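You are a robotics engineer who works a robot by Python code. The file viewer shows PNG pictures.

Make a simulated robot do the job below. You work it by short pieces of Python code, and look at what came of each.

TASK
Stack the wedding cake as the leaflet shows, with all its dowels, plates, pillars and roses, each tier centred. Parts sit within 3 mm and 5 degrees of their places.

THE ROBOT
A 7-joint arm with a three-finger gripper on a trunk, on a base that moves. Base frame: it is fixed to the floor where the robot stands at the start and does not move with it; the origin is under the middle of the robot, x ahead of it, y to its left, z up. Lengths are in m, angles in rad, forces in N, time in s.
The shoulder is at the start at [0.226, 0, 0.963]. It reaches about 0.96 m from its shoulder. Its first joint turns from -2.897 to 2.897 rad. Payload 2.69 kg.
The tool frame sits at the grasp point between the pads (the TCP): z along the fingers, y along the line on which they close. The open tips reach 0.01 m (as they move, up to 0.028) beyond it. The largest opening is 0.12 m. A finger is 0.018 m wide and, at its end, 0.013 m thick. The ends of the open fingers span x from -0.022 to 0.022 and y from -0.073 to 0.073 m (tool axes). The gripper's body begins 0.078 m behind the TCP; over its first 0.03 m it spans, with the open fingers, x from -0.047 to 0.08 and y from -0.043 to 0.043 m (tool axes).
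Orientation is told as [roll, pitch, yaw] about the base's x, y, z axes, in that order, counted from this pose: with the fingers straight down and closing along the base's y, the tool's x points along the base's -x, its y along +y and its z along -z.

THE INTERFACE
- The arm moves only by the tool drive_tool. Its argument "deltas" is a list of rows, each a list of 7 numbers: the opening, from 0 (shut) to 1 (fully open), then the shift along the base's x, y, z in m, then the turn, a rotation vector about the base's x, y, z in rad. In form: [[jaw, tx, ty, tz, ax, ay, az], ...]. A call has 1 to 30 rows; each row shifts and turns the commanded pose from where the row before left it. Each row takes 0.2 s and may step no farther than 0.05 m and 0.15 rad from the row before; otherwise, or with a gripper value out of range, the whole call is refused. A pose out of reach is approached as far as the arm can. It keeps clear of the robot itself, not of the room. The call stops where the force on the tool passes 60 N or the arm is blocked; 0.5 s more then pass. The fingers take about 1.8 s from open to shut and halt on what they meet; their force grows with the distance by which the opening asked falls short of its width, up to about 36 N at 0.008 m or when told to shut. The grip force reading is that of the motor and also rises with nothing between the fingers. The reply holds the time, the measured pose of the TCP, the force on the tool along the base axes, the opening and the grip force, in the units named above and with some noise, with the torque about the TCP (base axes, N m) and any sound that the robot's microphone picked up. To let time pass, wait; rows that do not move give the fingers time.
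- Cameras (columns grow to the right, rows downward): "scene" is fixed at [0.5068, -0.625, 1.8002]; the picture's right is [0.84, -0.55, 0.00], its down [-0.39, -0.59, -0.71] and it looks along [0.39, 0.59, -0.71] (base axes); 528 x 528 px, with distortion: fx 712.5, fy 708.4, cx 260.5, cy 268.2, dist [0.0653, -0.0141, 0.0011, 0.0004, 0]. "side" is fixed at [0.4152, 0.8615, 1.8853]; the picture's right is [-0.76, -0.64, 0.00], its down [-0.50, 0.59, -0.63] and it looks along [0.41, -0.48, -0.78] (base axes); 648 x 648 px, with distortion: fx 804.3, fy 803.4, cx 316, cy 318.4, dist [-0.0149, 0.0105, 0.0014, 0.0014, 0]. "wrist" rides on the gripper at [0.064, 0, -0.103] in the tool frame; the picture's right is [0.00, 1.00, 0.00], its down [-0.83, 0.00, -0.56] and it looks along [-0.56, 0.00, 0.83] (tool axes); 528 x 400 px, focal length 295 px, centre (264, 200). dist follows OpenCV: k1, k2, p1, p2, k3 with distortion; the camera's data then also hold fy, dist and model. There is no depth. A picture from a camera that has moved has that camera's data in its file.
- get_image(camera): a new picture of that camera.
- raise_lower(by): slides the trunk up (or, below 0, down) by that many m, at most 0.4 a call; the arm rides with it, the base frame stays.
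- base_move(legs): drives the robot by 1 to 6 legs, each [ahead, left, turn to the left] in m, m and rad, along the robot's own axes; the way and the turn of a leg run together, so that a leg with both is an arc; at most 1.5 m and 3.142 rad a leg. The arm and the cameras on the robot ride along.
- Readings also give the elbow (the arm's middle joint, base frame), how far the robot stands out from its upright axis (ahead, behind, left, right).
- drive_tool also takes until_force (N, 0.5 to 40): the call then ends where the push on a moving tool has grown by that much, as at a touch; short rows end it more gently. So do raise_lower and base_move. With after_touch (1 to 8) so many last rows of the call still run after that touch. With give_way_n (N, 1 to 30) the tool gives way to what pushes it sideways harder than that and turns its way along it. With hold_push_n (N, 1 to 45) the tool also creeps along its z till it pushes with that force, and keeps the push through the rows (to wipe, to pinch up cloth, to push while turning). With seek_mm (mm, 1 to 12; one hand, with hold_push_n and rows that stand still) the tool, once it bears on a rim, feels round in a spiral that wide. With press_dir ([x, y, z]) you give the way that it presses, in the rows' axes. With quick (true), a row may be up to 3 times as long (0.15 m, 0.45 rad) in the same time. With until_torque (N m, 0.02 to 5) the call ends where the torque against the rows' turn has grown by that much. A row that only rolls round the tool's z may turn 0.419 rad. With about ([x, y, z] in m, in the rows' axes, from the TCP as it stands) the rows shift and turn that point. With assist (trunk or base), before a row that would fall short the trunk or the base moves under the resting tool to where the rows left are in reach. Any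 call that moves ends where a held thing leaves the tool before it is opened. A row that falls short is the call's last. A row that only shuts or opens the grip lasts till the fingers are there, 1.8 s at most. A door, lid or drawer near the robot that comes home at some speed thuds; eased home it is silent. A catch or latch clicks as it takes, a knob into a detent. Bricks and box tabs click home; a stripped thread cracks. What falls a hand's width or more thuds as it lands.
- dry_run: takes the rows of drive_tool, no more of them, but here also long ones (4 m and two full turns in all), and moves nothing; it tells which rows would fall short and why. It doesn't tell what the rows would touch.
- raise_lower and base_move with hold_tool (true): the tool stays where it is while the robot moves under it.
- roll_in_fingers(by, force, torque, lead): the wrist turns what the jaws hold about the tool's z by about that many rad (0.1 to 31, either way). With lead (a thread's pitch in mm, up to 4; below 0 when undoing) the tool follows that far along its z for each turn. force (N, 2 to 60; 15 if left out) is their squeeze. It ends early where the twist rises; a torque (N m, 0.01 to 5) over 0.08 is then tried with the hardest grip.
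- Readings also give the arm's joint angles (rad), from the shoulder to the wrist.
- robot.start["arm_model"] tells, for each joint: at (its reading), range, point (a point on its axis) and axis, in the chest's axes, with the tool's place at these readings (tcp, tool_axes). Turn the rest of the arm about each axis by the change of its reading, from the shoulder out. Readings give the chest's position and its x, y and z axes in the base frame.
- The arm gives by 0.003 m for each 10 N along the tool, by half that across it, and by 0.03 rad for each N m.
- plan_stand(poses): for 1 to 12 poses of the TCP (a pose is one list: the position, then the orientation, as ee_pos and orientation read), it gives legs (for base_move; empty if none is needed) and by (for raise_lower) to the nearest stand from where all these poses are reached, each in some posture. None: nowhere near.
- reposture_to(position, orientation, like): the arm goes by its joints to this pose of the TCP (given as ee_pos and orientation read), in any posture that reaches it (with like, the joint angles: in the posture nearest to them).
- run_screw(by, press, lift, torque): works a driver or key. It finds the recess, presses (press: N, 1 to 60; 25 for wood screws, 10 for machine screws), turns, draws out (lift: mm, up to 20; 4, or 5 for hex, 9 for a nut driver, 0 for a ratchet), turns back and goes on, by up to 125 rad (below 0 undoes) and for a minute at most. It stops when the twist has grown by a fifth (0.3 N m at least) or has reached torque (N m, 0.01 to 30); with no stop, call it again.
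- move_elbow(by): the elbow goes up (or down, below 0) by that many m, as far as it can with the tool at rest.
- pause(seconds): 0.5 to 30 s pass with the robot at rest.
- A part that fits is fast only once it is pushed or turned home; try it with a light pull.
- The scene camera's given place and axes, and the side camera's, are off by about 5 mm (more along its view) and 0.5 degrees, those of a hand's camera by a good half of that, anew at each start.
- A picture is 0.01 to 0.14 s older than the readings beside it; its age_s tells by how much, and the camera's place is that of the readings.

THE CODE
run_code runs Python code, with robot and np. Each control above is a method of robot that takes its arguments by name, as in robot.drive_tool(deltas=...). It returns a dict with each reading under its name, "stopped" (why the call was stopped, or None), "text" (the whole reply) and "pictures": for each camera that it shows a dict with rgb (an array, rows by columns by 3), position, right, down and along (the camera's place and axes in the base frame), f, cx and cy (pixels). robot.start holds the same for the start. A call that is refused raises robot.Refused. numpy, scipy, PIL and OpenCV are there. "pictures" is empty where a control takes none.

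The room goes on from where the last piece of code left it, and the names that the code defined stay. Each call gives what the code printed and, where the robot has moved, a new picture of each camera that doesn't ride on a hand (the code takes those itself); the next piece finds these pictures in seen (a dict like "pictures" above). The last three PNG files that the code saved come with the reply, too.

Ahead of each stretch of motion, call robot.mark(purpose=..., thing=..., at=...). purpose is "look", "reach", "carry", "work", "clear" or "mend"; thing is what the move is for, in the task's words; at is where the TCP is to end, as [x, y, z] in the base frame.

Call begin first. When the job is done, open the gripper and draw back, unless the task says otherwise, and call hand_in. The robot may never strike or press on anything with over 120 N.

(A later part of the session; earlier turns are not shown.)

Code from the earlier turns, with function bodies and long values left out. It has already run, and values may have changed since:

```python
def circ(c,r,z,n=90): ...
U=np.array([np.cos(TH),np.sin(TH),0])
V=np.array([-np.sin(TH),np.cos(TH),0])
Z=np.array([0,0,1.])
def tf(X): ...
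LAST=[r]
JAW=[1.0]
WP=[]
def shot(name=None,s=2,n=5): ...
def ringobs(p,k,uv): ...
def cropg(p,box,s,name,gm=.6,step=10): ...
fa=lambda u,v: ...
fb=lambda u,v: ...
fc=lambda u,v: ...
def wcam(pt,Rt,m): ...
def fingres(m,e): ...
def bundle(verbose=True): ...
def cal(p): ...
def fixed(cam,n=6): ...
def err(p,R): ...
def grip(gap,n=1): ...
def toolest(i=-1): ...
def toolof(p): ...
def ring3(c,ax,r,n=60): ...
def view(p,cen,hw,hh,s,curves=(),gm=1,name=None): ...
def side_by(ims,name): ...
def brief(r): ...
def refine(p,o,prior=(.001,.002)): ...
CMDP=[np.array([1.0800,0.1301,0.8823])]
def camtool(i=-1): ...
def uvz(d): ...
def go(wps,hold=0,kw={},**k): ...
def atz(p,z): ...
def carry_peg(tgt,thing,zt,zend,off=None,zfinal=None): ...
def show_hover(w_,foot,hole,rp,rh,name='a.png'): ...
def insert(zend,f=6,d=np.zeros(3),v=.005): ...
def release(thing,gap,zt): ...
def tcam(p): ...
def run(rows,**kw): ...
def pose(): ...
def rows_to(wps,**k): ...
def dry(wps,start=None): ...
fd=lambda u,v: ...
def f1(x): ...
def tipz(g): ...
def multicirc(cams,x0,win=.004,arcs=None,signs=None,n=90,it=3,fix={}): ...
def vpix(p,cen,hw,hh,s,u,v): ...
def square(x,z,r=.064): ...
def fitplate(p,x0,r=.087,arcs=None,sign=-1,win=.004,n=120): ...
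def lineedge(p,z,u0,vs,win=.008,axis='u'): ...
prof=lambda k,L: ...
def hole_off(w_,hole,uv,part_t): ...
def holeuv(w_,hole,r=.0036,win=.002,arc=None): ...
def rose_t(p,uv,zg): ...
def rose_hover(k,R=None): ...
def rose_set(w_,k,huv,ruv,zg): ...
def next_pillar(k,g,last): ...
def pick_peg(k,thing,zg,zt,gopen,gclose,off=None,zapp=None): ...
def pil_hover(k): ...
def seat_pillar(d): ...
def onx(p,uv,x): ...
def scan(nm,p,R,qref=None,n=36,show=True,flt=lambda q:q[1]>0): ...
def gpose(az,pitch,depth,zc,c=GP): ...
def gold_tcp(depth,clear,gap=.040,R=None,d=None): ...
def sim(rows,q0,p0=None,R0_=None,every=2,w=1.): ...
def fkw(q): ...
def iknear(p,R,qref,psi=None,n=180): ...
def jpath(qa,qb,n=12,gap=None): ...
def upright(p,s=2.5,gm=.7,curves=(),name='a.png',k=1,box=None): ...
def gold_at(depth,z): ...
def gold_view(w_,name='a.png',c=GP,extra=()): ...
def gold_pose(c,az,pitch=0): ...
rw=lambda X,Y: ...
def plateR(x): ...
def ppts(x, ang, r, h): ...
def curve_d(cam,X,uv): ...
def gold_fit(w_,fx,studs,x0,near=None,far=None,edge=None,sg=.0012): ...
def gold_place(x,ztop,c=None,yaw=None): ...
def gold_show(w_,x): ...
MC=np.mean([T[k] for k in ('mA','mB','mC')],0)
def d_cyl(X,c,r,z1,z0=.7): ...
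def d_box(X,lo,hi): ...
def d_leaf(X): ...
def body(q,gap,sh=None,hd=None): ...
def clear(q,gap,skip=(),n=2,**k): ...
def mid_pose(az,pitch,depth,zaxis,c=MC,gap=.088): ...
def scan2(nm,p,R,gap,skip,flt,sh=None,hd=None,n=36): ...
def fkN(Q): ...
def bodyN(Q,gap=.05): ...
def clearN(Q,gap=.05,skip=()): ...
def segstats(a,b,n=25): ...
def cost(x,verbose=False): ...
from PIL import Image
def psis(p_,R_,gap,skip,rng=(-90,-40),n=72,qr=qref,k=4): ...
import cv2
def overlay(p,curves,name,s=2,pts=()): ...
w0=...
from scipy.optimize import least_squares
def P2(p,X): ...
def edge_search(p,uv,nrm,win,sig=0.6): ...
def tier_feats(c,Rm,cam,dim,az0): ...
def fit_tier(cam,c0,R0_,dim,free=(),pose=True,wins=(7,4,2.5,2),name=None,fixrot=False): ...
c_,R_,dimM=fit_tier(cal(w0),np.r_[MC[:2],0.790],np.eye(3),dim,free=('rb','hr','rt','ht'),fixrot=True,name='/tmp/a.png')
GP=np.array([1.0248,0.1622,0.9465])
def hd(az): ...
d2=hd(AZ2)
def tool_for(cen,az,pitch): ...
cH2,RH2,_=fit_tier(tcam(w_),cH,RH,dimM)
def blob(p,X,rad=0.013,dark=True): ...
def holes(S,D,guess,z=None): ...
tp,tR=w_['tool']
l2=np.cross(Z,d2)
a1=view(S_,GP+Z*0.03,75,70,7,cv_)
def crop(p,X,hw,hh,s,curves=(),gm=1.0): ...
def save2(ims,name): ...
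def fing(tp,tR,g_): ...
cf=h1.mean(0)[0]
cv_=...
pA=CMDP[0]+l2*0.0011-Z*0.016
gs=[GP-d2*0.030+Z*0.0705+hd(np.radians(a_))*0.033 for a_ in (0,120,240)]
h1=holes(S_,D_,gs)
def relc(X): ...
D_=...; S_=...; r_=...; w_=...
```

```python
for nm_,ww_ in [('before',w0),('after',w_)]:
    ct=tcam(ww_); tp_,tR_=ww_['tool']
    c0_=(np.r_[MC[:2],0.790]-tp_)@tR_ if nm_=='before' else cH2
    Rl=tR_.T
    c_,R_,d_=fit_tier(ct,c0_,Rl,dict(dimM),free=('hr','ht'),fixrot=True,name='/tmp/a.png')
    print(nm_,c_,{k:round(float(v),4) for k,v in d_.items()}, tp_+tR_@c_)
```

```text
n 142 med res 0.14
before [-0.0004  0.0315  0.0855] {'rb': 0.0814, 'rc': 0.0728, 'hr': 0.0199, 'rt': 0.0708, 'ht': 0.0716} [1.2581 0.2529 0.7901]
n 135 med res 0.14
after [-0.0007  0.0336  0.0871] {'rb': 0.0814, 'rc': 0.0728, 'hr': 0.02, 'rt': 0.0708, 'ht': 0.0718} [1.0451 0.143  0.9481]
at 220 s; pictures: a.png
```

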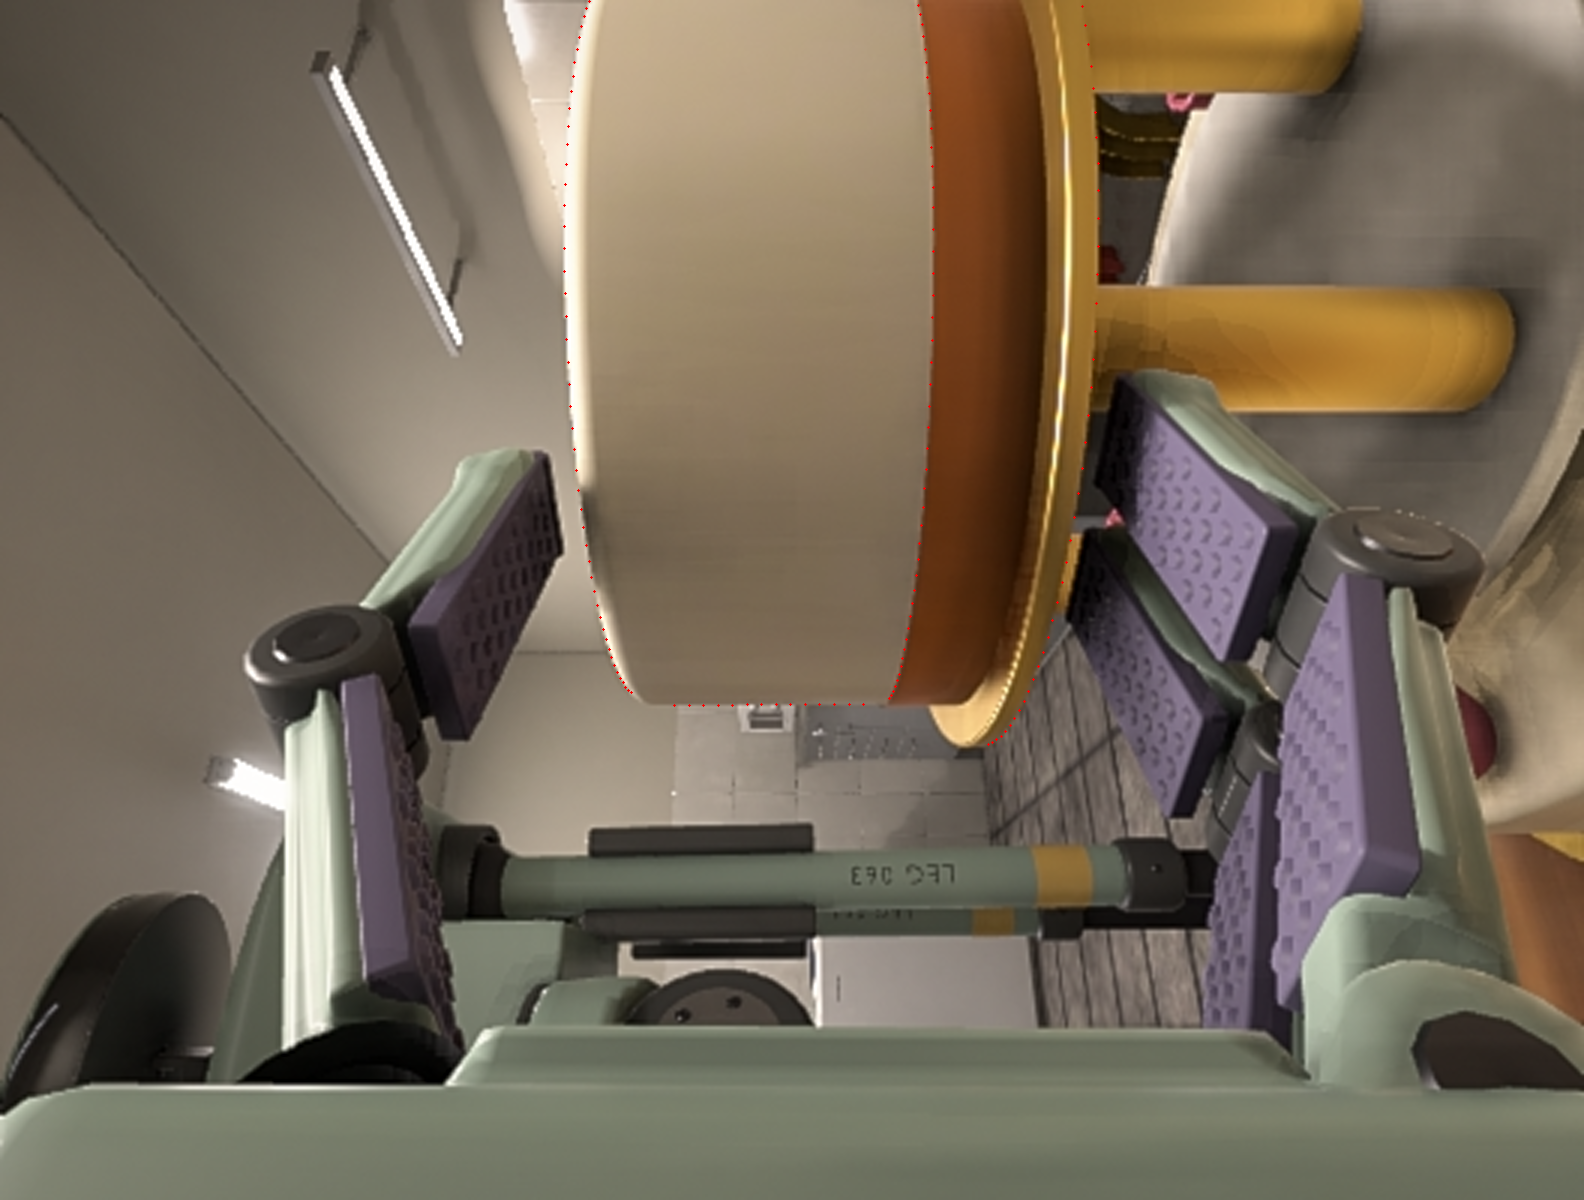

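```python
pR=CMDP[0].copy()
pEnd=pR+Z*0.0275+d2*(-0.0093+0.030)-l2*0.0003*0
robot.mark(purpose='work',thing='middle tier',at=[float(x) for x in pEnd])
pB=pR-d2*0.027; pC=pB+Z*0.0275+l2*0.0005; pD=pC+d2*0.014
r_=go([(pB,None,None),(pC,None,None),(pD,None,None)],v=0.012,blend=0.005,acc=0.006)
w_=shot('/tmp/a.png',s=3)
tp_,tR_=w_['tool']
c_,R_,d_=fit_tier(tcam(w_),(GP-d2*0.0285+Z*0.0015-tp_)@tR_,tR_.T,dict(dimM),fixrot=True)
print('tier in tool',c_,' gap to ribbon %.1f'%((c_[2]-0.0728-0.022)*1e3),' finger underside over board top %.1f'%((c_[1]+0.0728*0.0168-0.004-0.0426-0.013)*1e3))
```

```text
t 222.0 pos [1.1171, 0.0748, 1.0095] ori [-1.554, 0.002, -2.336] F [-1.1, 0.3, -0.1] T [0.01, 0.0, -0.04] gap 0.0852 gf 0.0 
      ee-cmd [ 0.38  0.59 -1.11] cam-cmd [-1.    1.95 -0.37]
n 130 med res 0.20
tier in tool [0.0003 0.0599 0.0995]  gap to ribbon 4.7  finger underside over board top 1.5
at 222 s; pictures: scene, side, a.png
```

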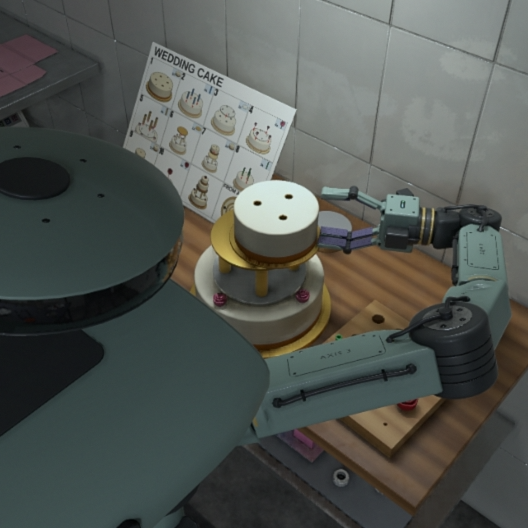

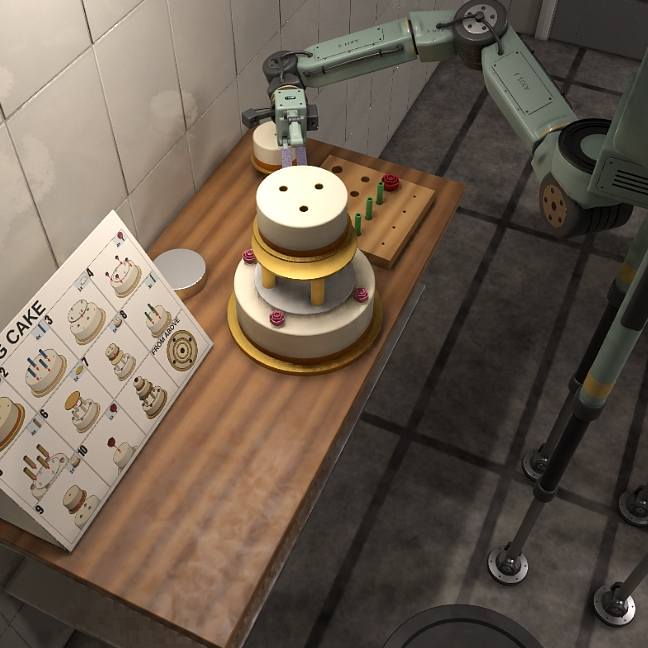

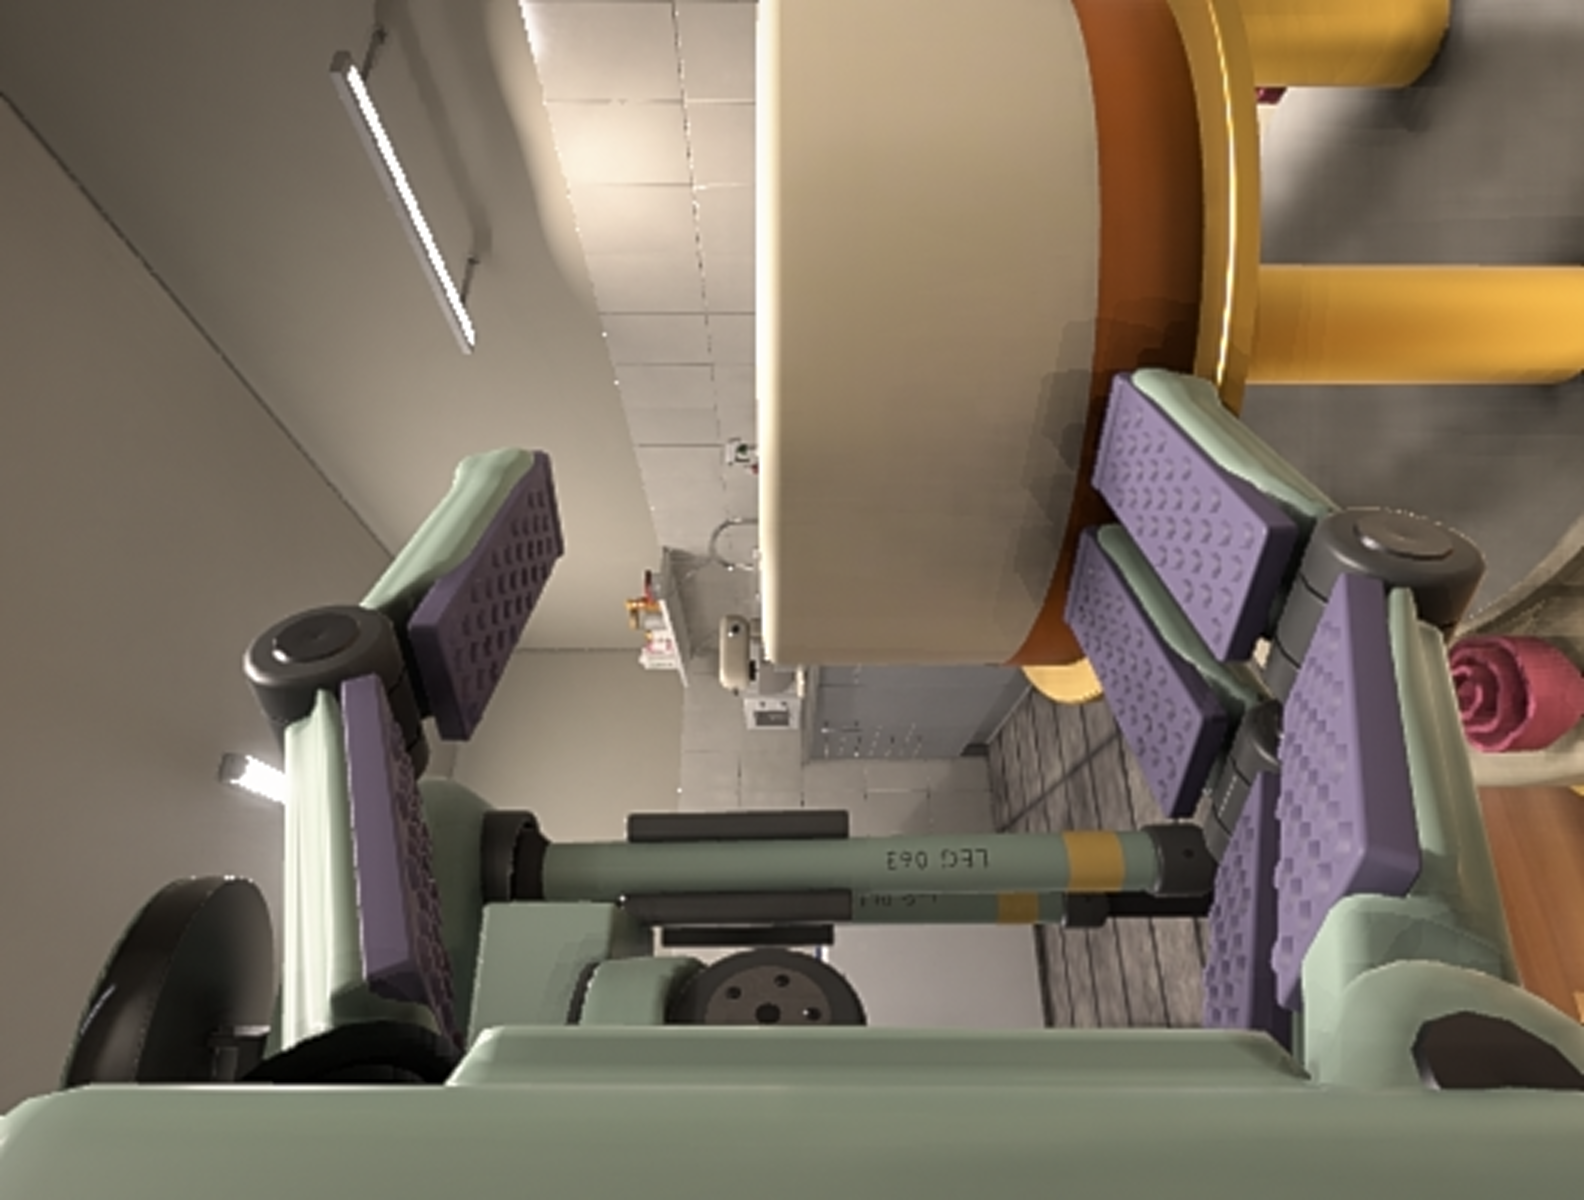

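```python
def ringfit(cams,c,r,z,arcs,win=2.5,free_z=False,sig=0.6):
    # arcs: per camera list of (lo,hi) in table degrees; returns centre
    x=np.array([c[0],c[1],z]); x0=x.copy()
    for w__ in (win*1.6,win,1.5):
        obs=[]
        for p,ar in zip(cams,arcs):
            a_=np.radians(np.concatenate([np.arange(lo,hi,3.) for lo,hi in ar])); E=np.cos(a_)[:,None]*U+np.sin(a_)[:,None]*V
            X=x+r*E; uv=P2(p,X); tg=P2(p,X+1e-4*np.cross(Z,E))-uv; tg/=np.linalg.norm(tg,axis=1)[:,None]; nr=np.c_[tg[:,1],-tg[:,0]]
            ob,st=edge_search(p,uv,nr,w__,sig); ok=st>5; obs.append((p,E[ok],ob[ok],nr[ok]))
        f=lambda y:np.r_[np.concatenate([((P2(p,y+r*E)-ob)*nr).sum(1) for p,E,ob,nr in obs]),(y[2]-z)*(10 if free_z else 1e5),(y[:2]-x0[:2])*10]
        x=least_squares(f,x,loss='cauchy',f_scale=0.3,x_scale=1e-3).x
    return x
WPZ=0.858
def survey(guess,show=True,gp=None):
    S_=fixed('scene'); D_=fixed('side')
    gs=[guess+hd(np.radians(a_))*0.033 for a_ in (0,120,240)]
    h_=holes(S_,D_,gs); c_=h_.mean(0)[0]
    g_=ringfit([S_,D_],GP if gp is None else gp,0.0866,0.9465,[[(105,160)],[(30,60),(185,215)]])
    print('tier',relc(c_),'hole z',(h_[:,0,2]*1e3).round(1),'plate',relc(g_))
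    if show:
        cv_=[circ(GP,0.0866,0.9465,90),circ(c_,0.0814,0.951,90)]
        save2([crop(S_,GP-Z*0.01-d2*0.01,70,80,6,cv_,0.8),crop(D_,GP-Z*0.01,70,80,6,cv_)],'/tmp/b.png')
    return c_,g_,S_,D_
tc0,g0,S0_,D0_=survey(GP-d2*0.030+Z*0.0724,False)
r_=run([[JAW[0],*map(float,d2*0.001),0,0,0]]*9+[[JAW[0],0,0,0,0,0,0]]*3,until_force=7)
print(LAST[0]['text'][:330])
tc1,g1,S1_,D1_=survey(tc0+d2*0.004)
w_=shot('/tmp/a.png',s=3)
```

```text
tier [-29.8   0.1  72.4] hole z [1018.8 1018.9 1018.9] plate [-0.2  0.5 -0. ]
t 224.5 pos [1.1112, 0.0797, 1.0099] ori [-1.552, 0.002, -2.336] F [1.4, -0.6, 0.9] T [-0.03, -0.03, 0.02] gap 0.0852 gf 0.0 
   > mean force: [1.58, -1.27, 0.84]
      ee-cmd [ 0.7  -1.6  -0.18] cam-cmd [ 1.52 -1.93  0.73]
time: 224.5
ee_pos: [1.1112, 0.0797, 1.0099]
orientation: [-1.552, 0.002, -2.336]
force: [1.4, -0.6, 0.9]
mean force: [1.58, -1.27, 0.84]
torque: [-0.03, -0.03, 0.02]
finger_gap: 0.0852
finger_force: 0.0
joint angles: [0.831, 1.862, -1.944, 1.443, 0.319, 1.613, -0.319]
elbow: [1.0048, -0.2931, 1.1166]
joints allow a turn about t
tier [-26.1  -0.   72.8] hole z [1019.2 1019.4 1019.4] plate [3.4 0.4 0. ]
at 225 s; pictures: scene, side, b.png, a.png
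```

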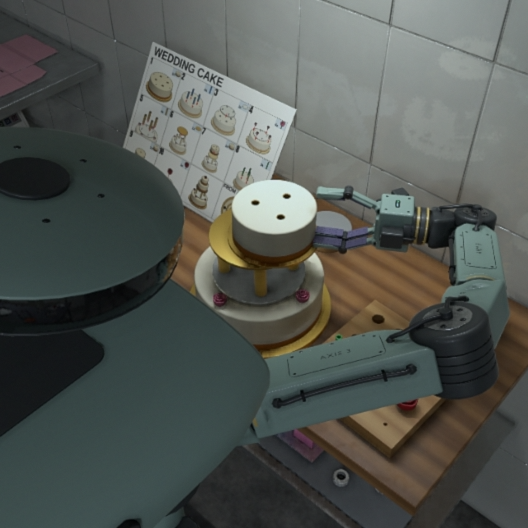

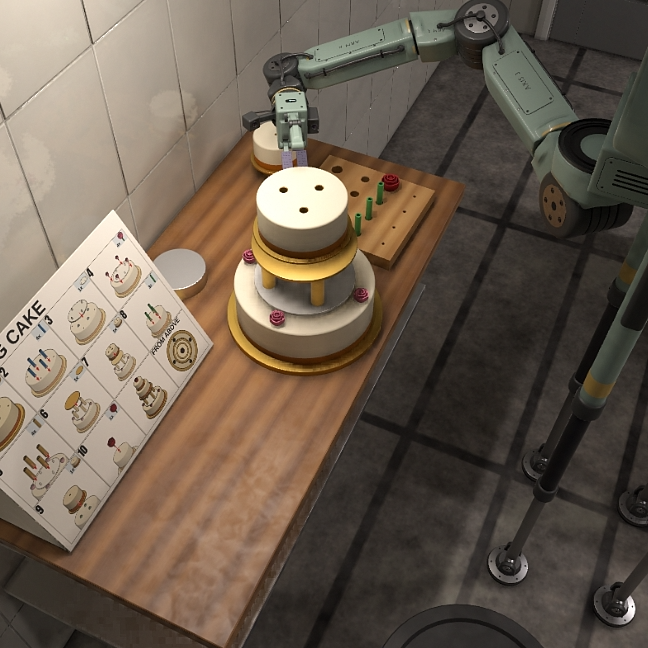

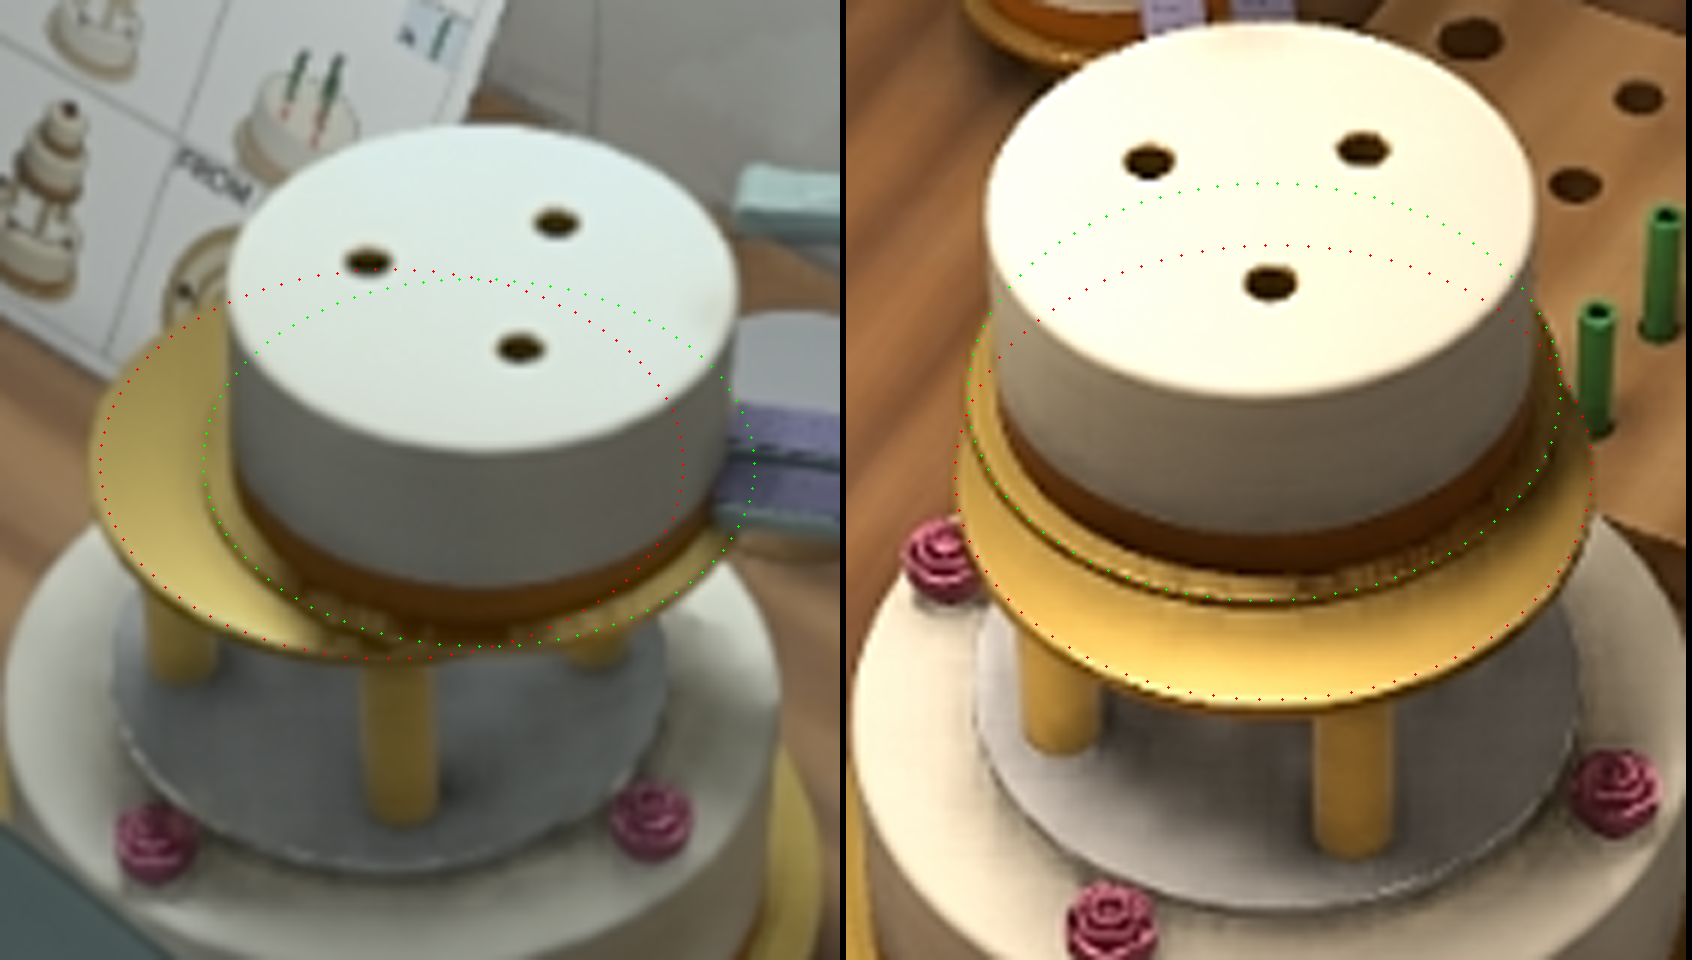

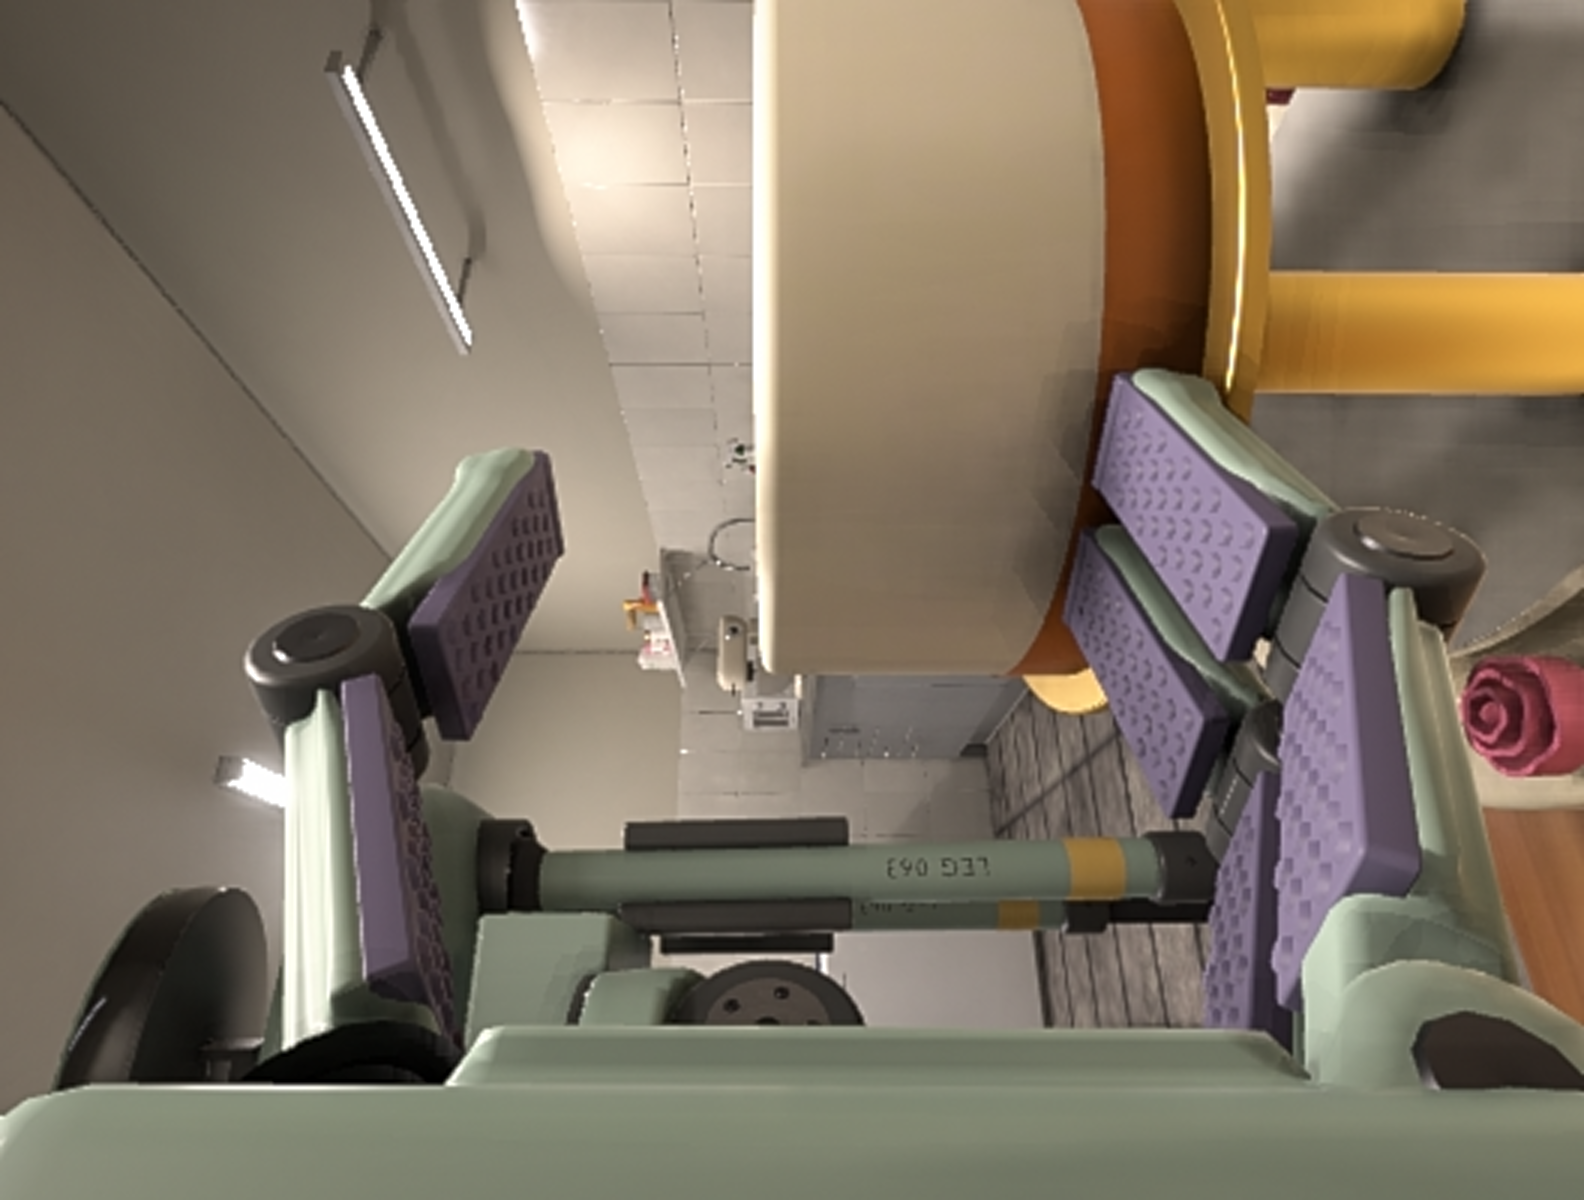

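```python
print(type(WP), list(WP.keys()) if isinstance(WP,dict) else len(WP))
if not isinstance(WP,dict):
    for i_,p_ in enumerate(WP): print(i_,tf(p_['tool'][0]).round(3),round(p_['gap'],3))
```

```text
<class 'list'> 86
0 [[-0.297 -0.621  1.074]] 0.12
1 [[-0.072 -0.329  1.   ]] 0.076
2 [[ 0.04  -0.203  0.916]] 0.035
3 [[ 0.038 -0.205  0.858]] 0.03
4 [[ 0.038 -0.205  0.858]] 0.015
5 [[ 0.044 -0.048  0.966]] 0.015
6 [[ 0.045 -0.047  0.946]] 0.015
7 [[ 0.045 -0.046  0.882]] 0.015
8 [[ 0.045 -0.046  0.882]] 0.03
9 [[ 0.035 -0.255  0.858]] 0.03
10 [[ 0.035 -0.255  0.858]] 0.015
11 [[0.043 0.044 0.947]] 0.015
12 [[0.044 0.044 0.881]] 0.03
13 [[ 0.032 -0.305  0.858]] 0.03
14 [[ 0.032 -0.305  0.858]] 0.016
15 [[-0.046  0.045  0.947]] 0.016
16 [[-0.047  0.042  0.883]] 0.03
17 [[ 0.031 -0.356  0.858]] 0.03
18 [[ 0.031 -0.356  0.858]] 0.015
19 [[-0.045 -0.047  0.949]] 0.015
20 [[-0.046 -0.047  0.882]] 0.03
21 [[-0.034  0.219  0.871]] 0.107
22 [[-0.035  0.22   0.797]] 0.109
23 [[-0.035  0.221  0.797]] 0.1
24 [[-0.033  0.219  0.837]] 0.1
25 [[-0.053 -0.002  0.902]] 0.1
26 [[-0.052 -0.001  0.882]] 0.1
27 [[-0.071 -0.2    0.862]] 0.04
28 [[-0.07  -0.2    0.818]] 0.038
29 [[-0.07  -0.2    0.818]] 0.024
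30 [[-0.    -0.107  0.916]] 0.024
31 [[ 0.001 -0.106  0.891]] 0.024
32 [[ 0.001 -0.106  0.891]] 0.038
33 [[-0.072 -0.25   0.818]] 0.038
34 [[-0.073 -0.25   0.818]] 0.025
35 [[ 0.106 -0.003  0.917]] 0.025
36 [[ 0.105 -0.001  0.892]] 0.025
37 [[ 0.106 -0.001  0.892]] 0.038
38 [[-0.076 -0.301  0.818]] 0.038
39 [[-0.076 -0.3    0.818]] 0.024
40 [[0.001 0.104 0.917]] 0.024
41 [[0.    0.103 0.892]] 0.024
42 [[0.    0.103 0.892]] 0.038
43 [[-0.077 -0.35   0.817]] 0.038
44 [[-0.077 -0.35   0.817]] 0.024
45 [[-0.106 -0.002  0.917]] 0.024
46 [[-0.105 -0.001  0.892]] 0.024
47 [[-0.105 -0.001  0.892]] 0.035
48 [[ 0.105 -0.209  0.848]] 0.035
49 [[ 0.105 -0.209  0.848]] 0.021
50 [[0.047 0.043 0.972]] 0.021
51 [[0.047 0.043 0.948]] 0.021
52 [[0.047 0.043 0.948]] 0.035
53 [[ 0.103 -0.259  0.848]] 0.035
54 [[ 0.103 -0.259  0.848]] 0.021
55 [[-0.045  0.044  0.965]] 0.021
56 [[-0.044  0.043  0.946]] 0.034
57 [[ 0.099 -0.309  0.848]] 0.034
58 [[ 0.099 -0.309  0.848]] 0.02
59 [[ 0.046 -0.046  0.966]] 0.02
60 [[ 0.045 -0.048  0.947]] 0.035
61 [[ 0.098 -0.358  0.849]] 0.035
62 [[ 0.098 -0.358  0.849]] 0.021
63 [[-0.044 -0.047  0.965]] 0.021
64 [[-0.044 -0.048  0.948]] 0.034
65 [[-0.082  0.306  0.95 ]] 0.04
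66 [[-0.159  0.431  0.807]] 0.04
67 [[-0.122  0.439  0.797]] 0.04
68 [[-0.102  0.445  0.796]] 0.04
69 [[-0.101  0.445  0.797]] 0.005
70 [[-0.095  0.279  0.99 ]] 0.005
71 [[-0.021  0.095  0.964]] 0.005
72 [[-0.021  0.095  0.945]] 0.005
73 [[-0.035  0.153  0.944]] 0.045
74 [[ 0.176 -0.093  0.999]] 0.045
75 [[ 0.176 -0.093  0.999]] 0.045
76 [[ 0.191 -0.069  0.851]] 0.088
77 [[ 0.192 -0.065  0.829]] 0.088
78 [[ 0.206 -0.045  0.829]] 0.088
79 [[ 0.206 -0.045  0.828]] 0.071
80 [[ 0.207 -0.044  0.858]] 0.07
81 [[ 0.061 -0.099  1.004]] 0.069
82 [[ 0.06  -0.099  0.983]] 0.069
83 [[ 0.06  -0.099  0.983]] 0.085
84 [[ 0.066 -0.11   1.01 ]] 0.085
85 [[ 0.062 -0.104  1.01 ]] 0.085
at 225 s; pictures: none, as the robot has not moved
```

```python
ims=[np.asarray(WP[i_]['rgb']).astype(np.uint8) for i_ in (47,49,50,55,67,71)]
Image.fromarray(cv2.resize(np.vstack([np.hstack(ims[:2]),np.hstack(ims[2:4]),np.hstack(ims[4:])]),None,fx=1.6,fy=1.6,interpolation=cv2.INTER_CUBIC)).save('/tmp/a.png')
```

```text
at 225 s; pictures: a.png
```

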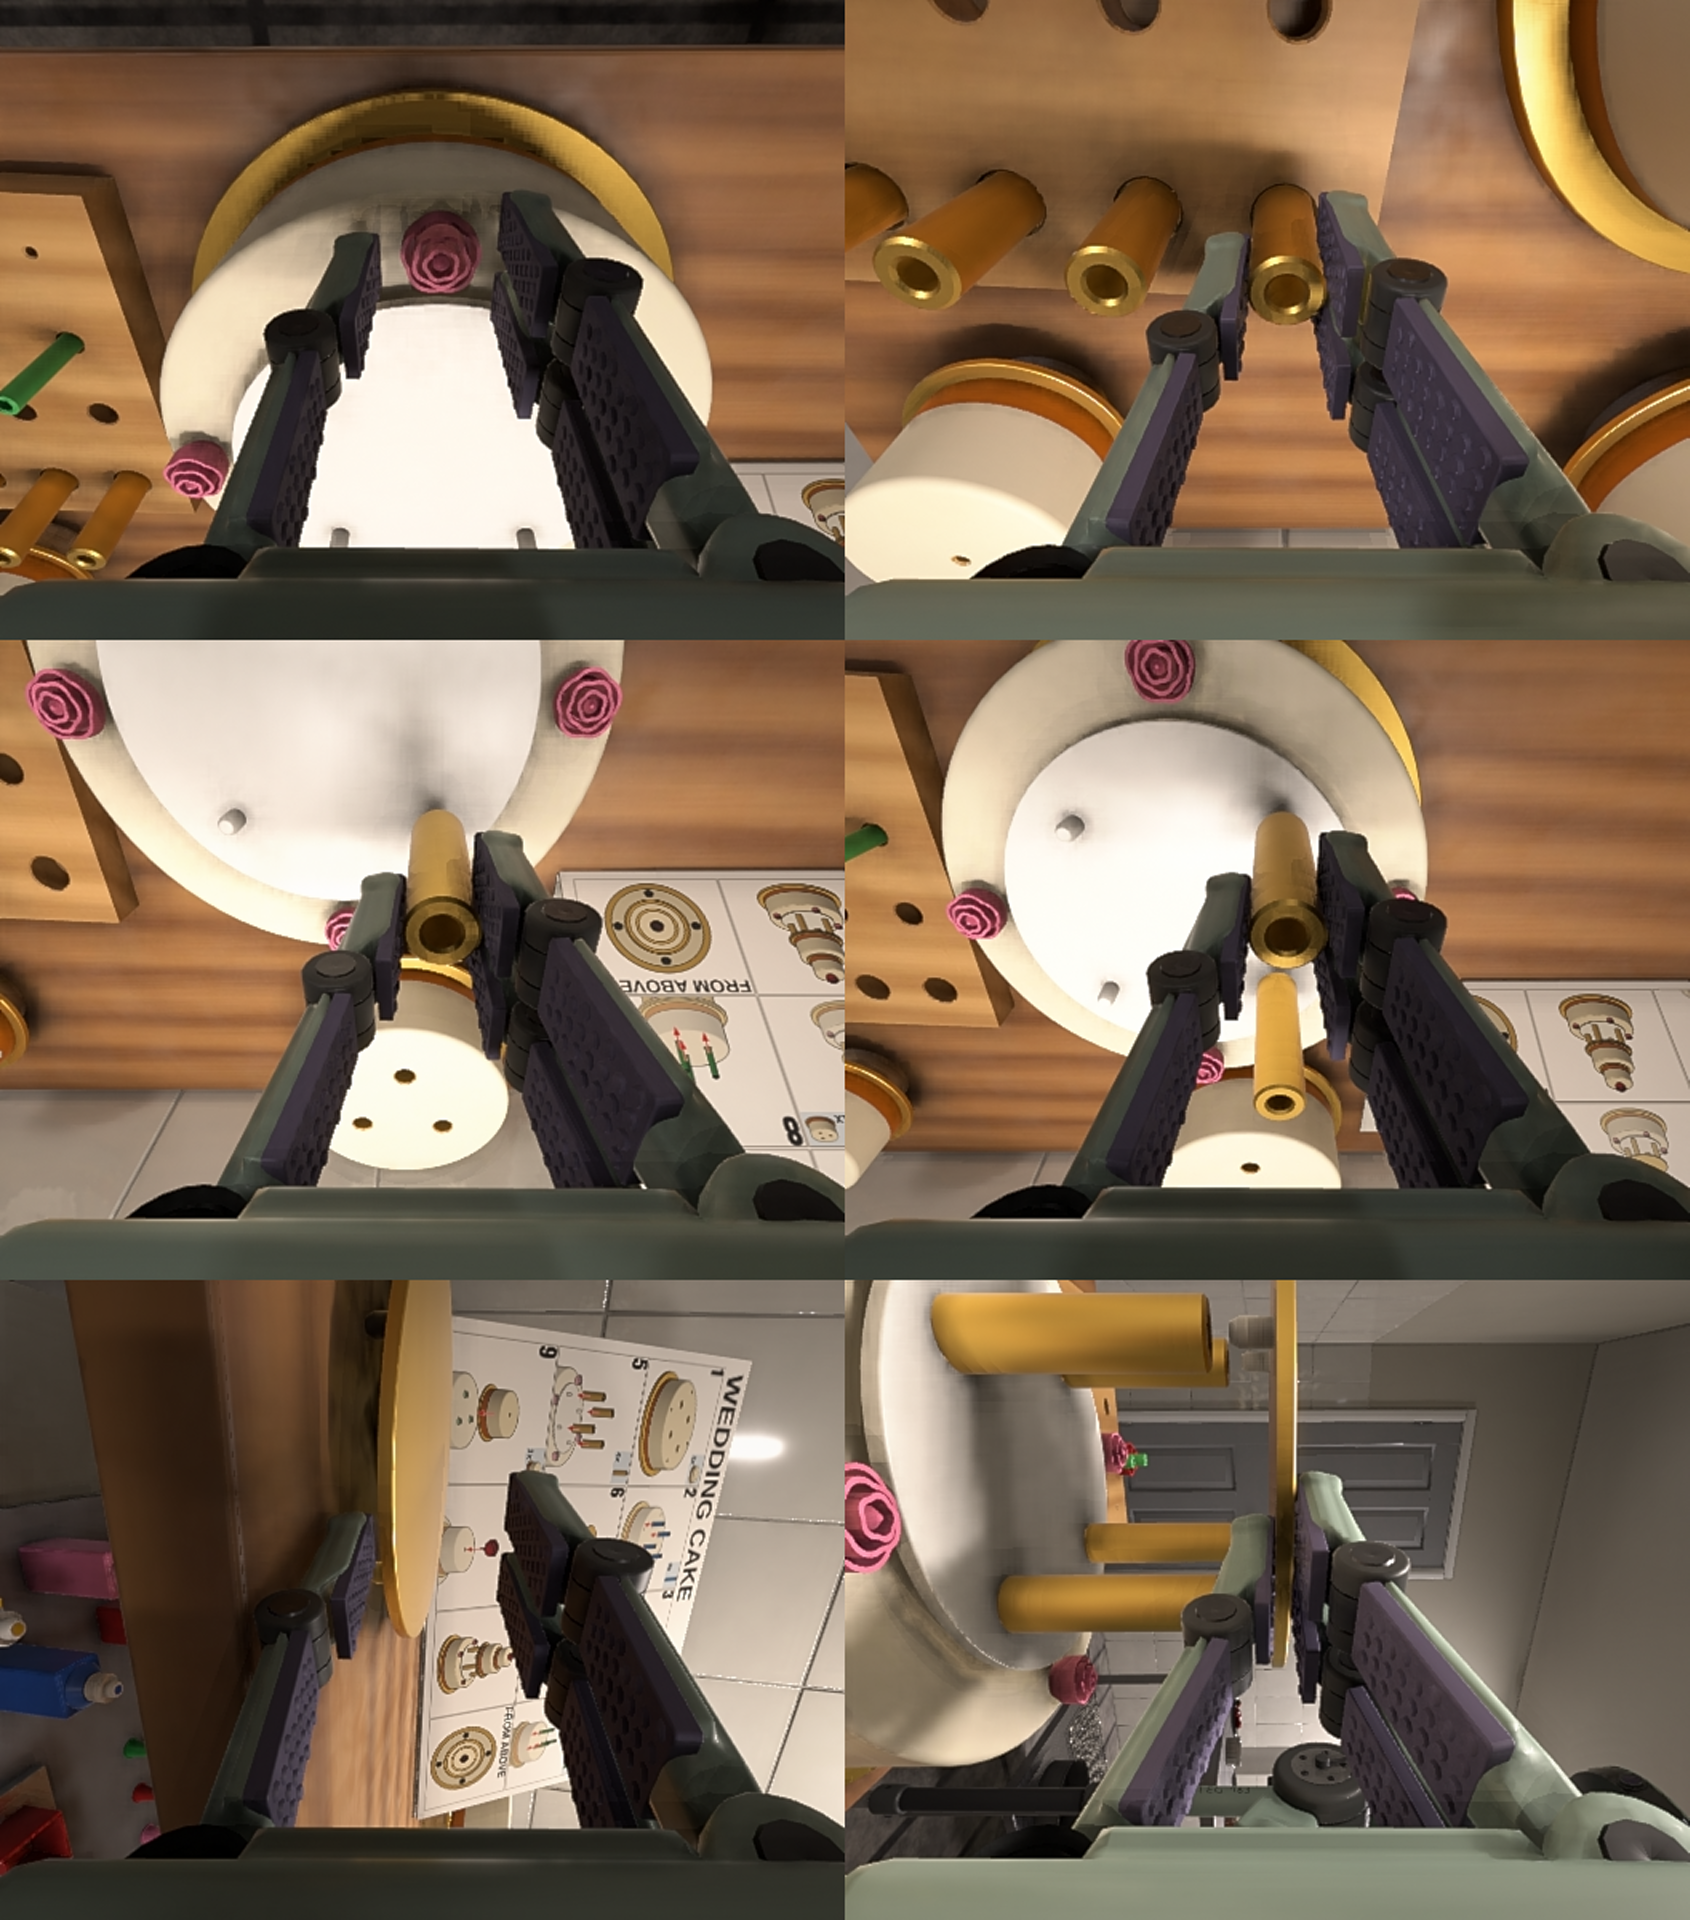

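```python
r_=run([[JAW[0],*map(float,d2*0.001),0,0,0]]*4+[[JAW[0],0,0,0,0,0,0]]*3,until_force=6)
print(LAST[0]['text'][:130])
tc2,g2,S1_,D1_=survey(tc1+d2*0.003,gp=g1+d2*0.002)
print('tier on plate',relc(tc2)-relc(g2))
```

```text
t 226.1 pos [1.1081, 0.0827, 1.0109] ori [-1.552, 0.002, -2.336] F [1.3, -0.5, 0.9] T [-0.05, -0.02, -0.03] gap 0.0852 gf 0.2 
   > mean force: [1.15, -1.38, 0.42]
      ee-cmd [-0.13 -0.2   0.7 ] cam-cmd [-0.56  0.16 -0.24]
time: 226.1
ee_pos: [1.1081, 0.0827, 1.0109]
orientation: [-1.552, 0.002, -2.336]
force: [1.3, -0.5, 0.9]
mean force: [1.15, -1.38
tier [-21.9  -0.2  73. ] hole z [1019.5 1019.5 1019.6] plate [4.4 0.1 0. ]
tier on plate [-26.3  -0.3  73. ]
at 226 s; pictures: scene, side, b.png
```

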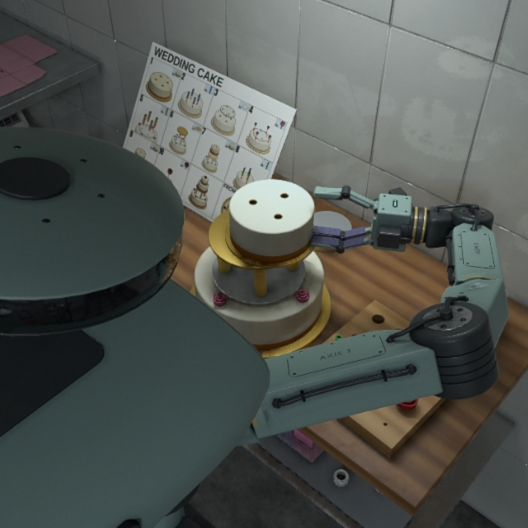

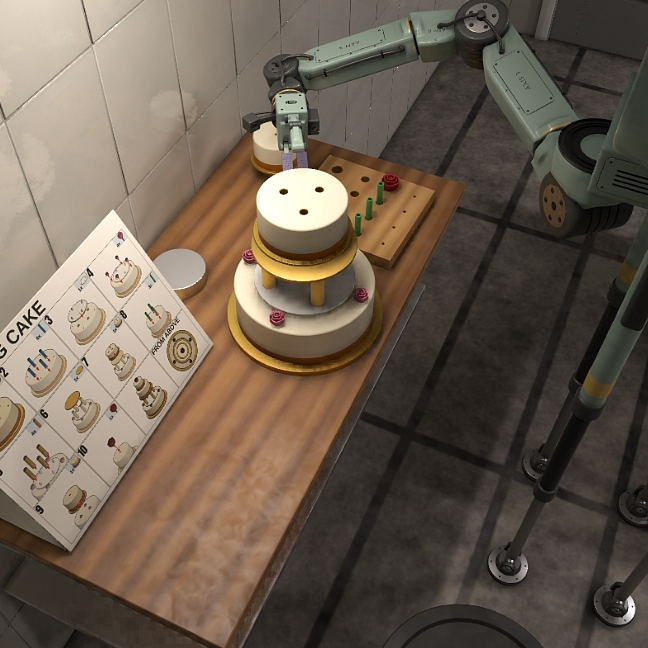

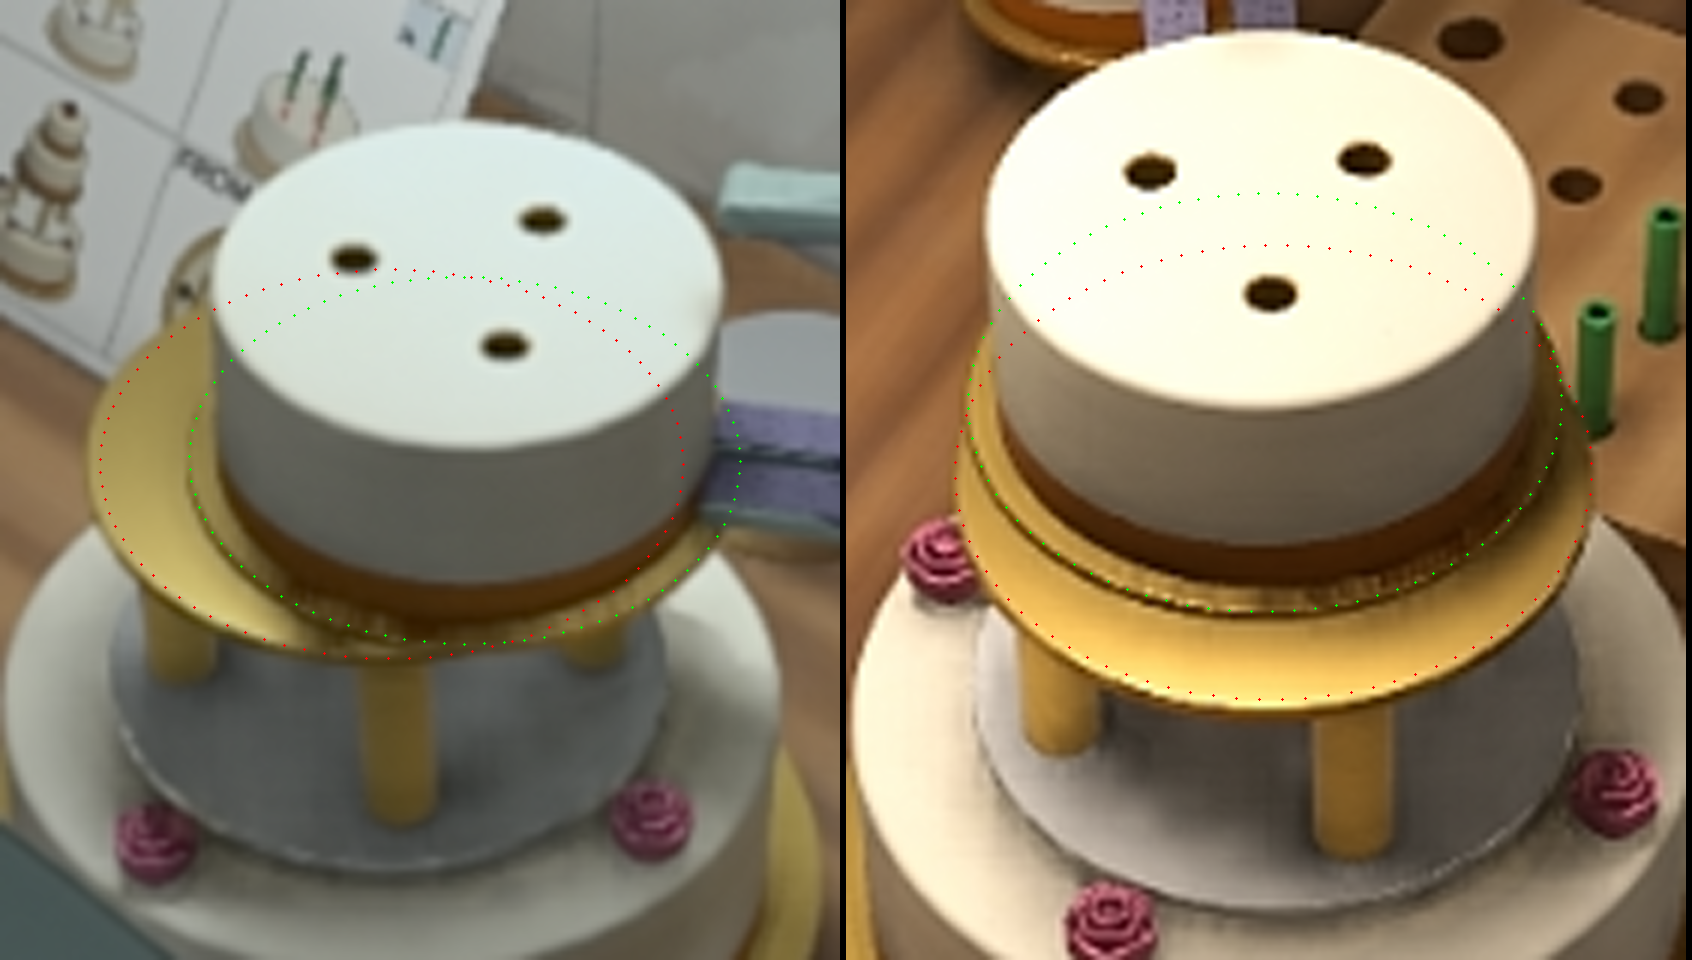

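```python
st=[0.001,0.0015]+[0.002]*8+[0.0015,0.001]
r_=run([[JAW[0],*map(float,d2*s_),0,0,0] for s_ in st],until_force=4)
print(LAST[0]['text'][:130])
tc3,g3,S1_,D1_=survey(tc2+d2*sum(st),gp=g2)
print('tier on plate',relc(tc3)-relc(g3))
```

```text
t 228.7 pos [1.0941, 0.0968, 1.0111] ori [-1.552, 0.002, -2.336] F [1.5, -1.9, 1.0] T [-0.1, -0.07, 0.0] gap 0.0852 gf 0.3 
      ee-cmd [ 1.01 -0.92  0.69] cam-cmd [ 0.91  0.63 -0.3 ]
time: 228.7
ee_pos: [1.0941, 0.0968, 1.0111]
orientation: [-1.552, 0.002, -2.336]
force: [1.5, -1.9, 1.0]
torque: [-0.1, -0.07, 0.
tier [-1.6 -0.9 72.8] hole z [1019.3 1019.3 1019.3] plate [3.4 0.7 0. ]
tier on plate [-5.  -1.6 72.8]
at 229 s; pictures: scene, side, b.png
```

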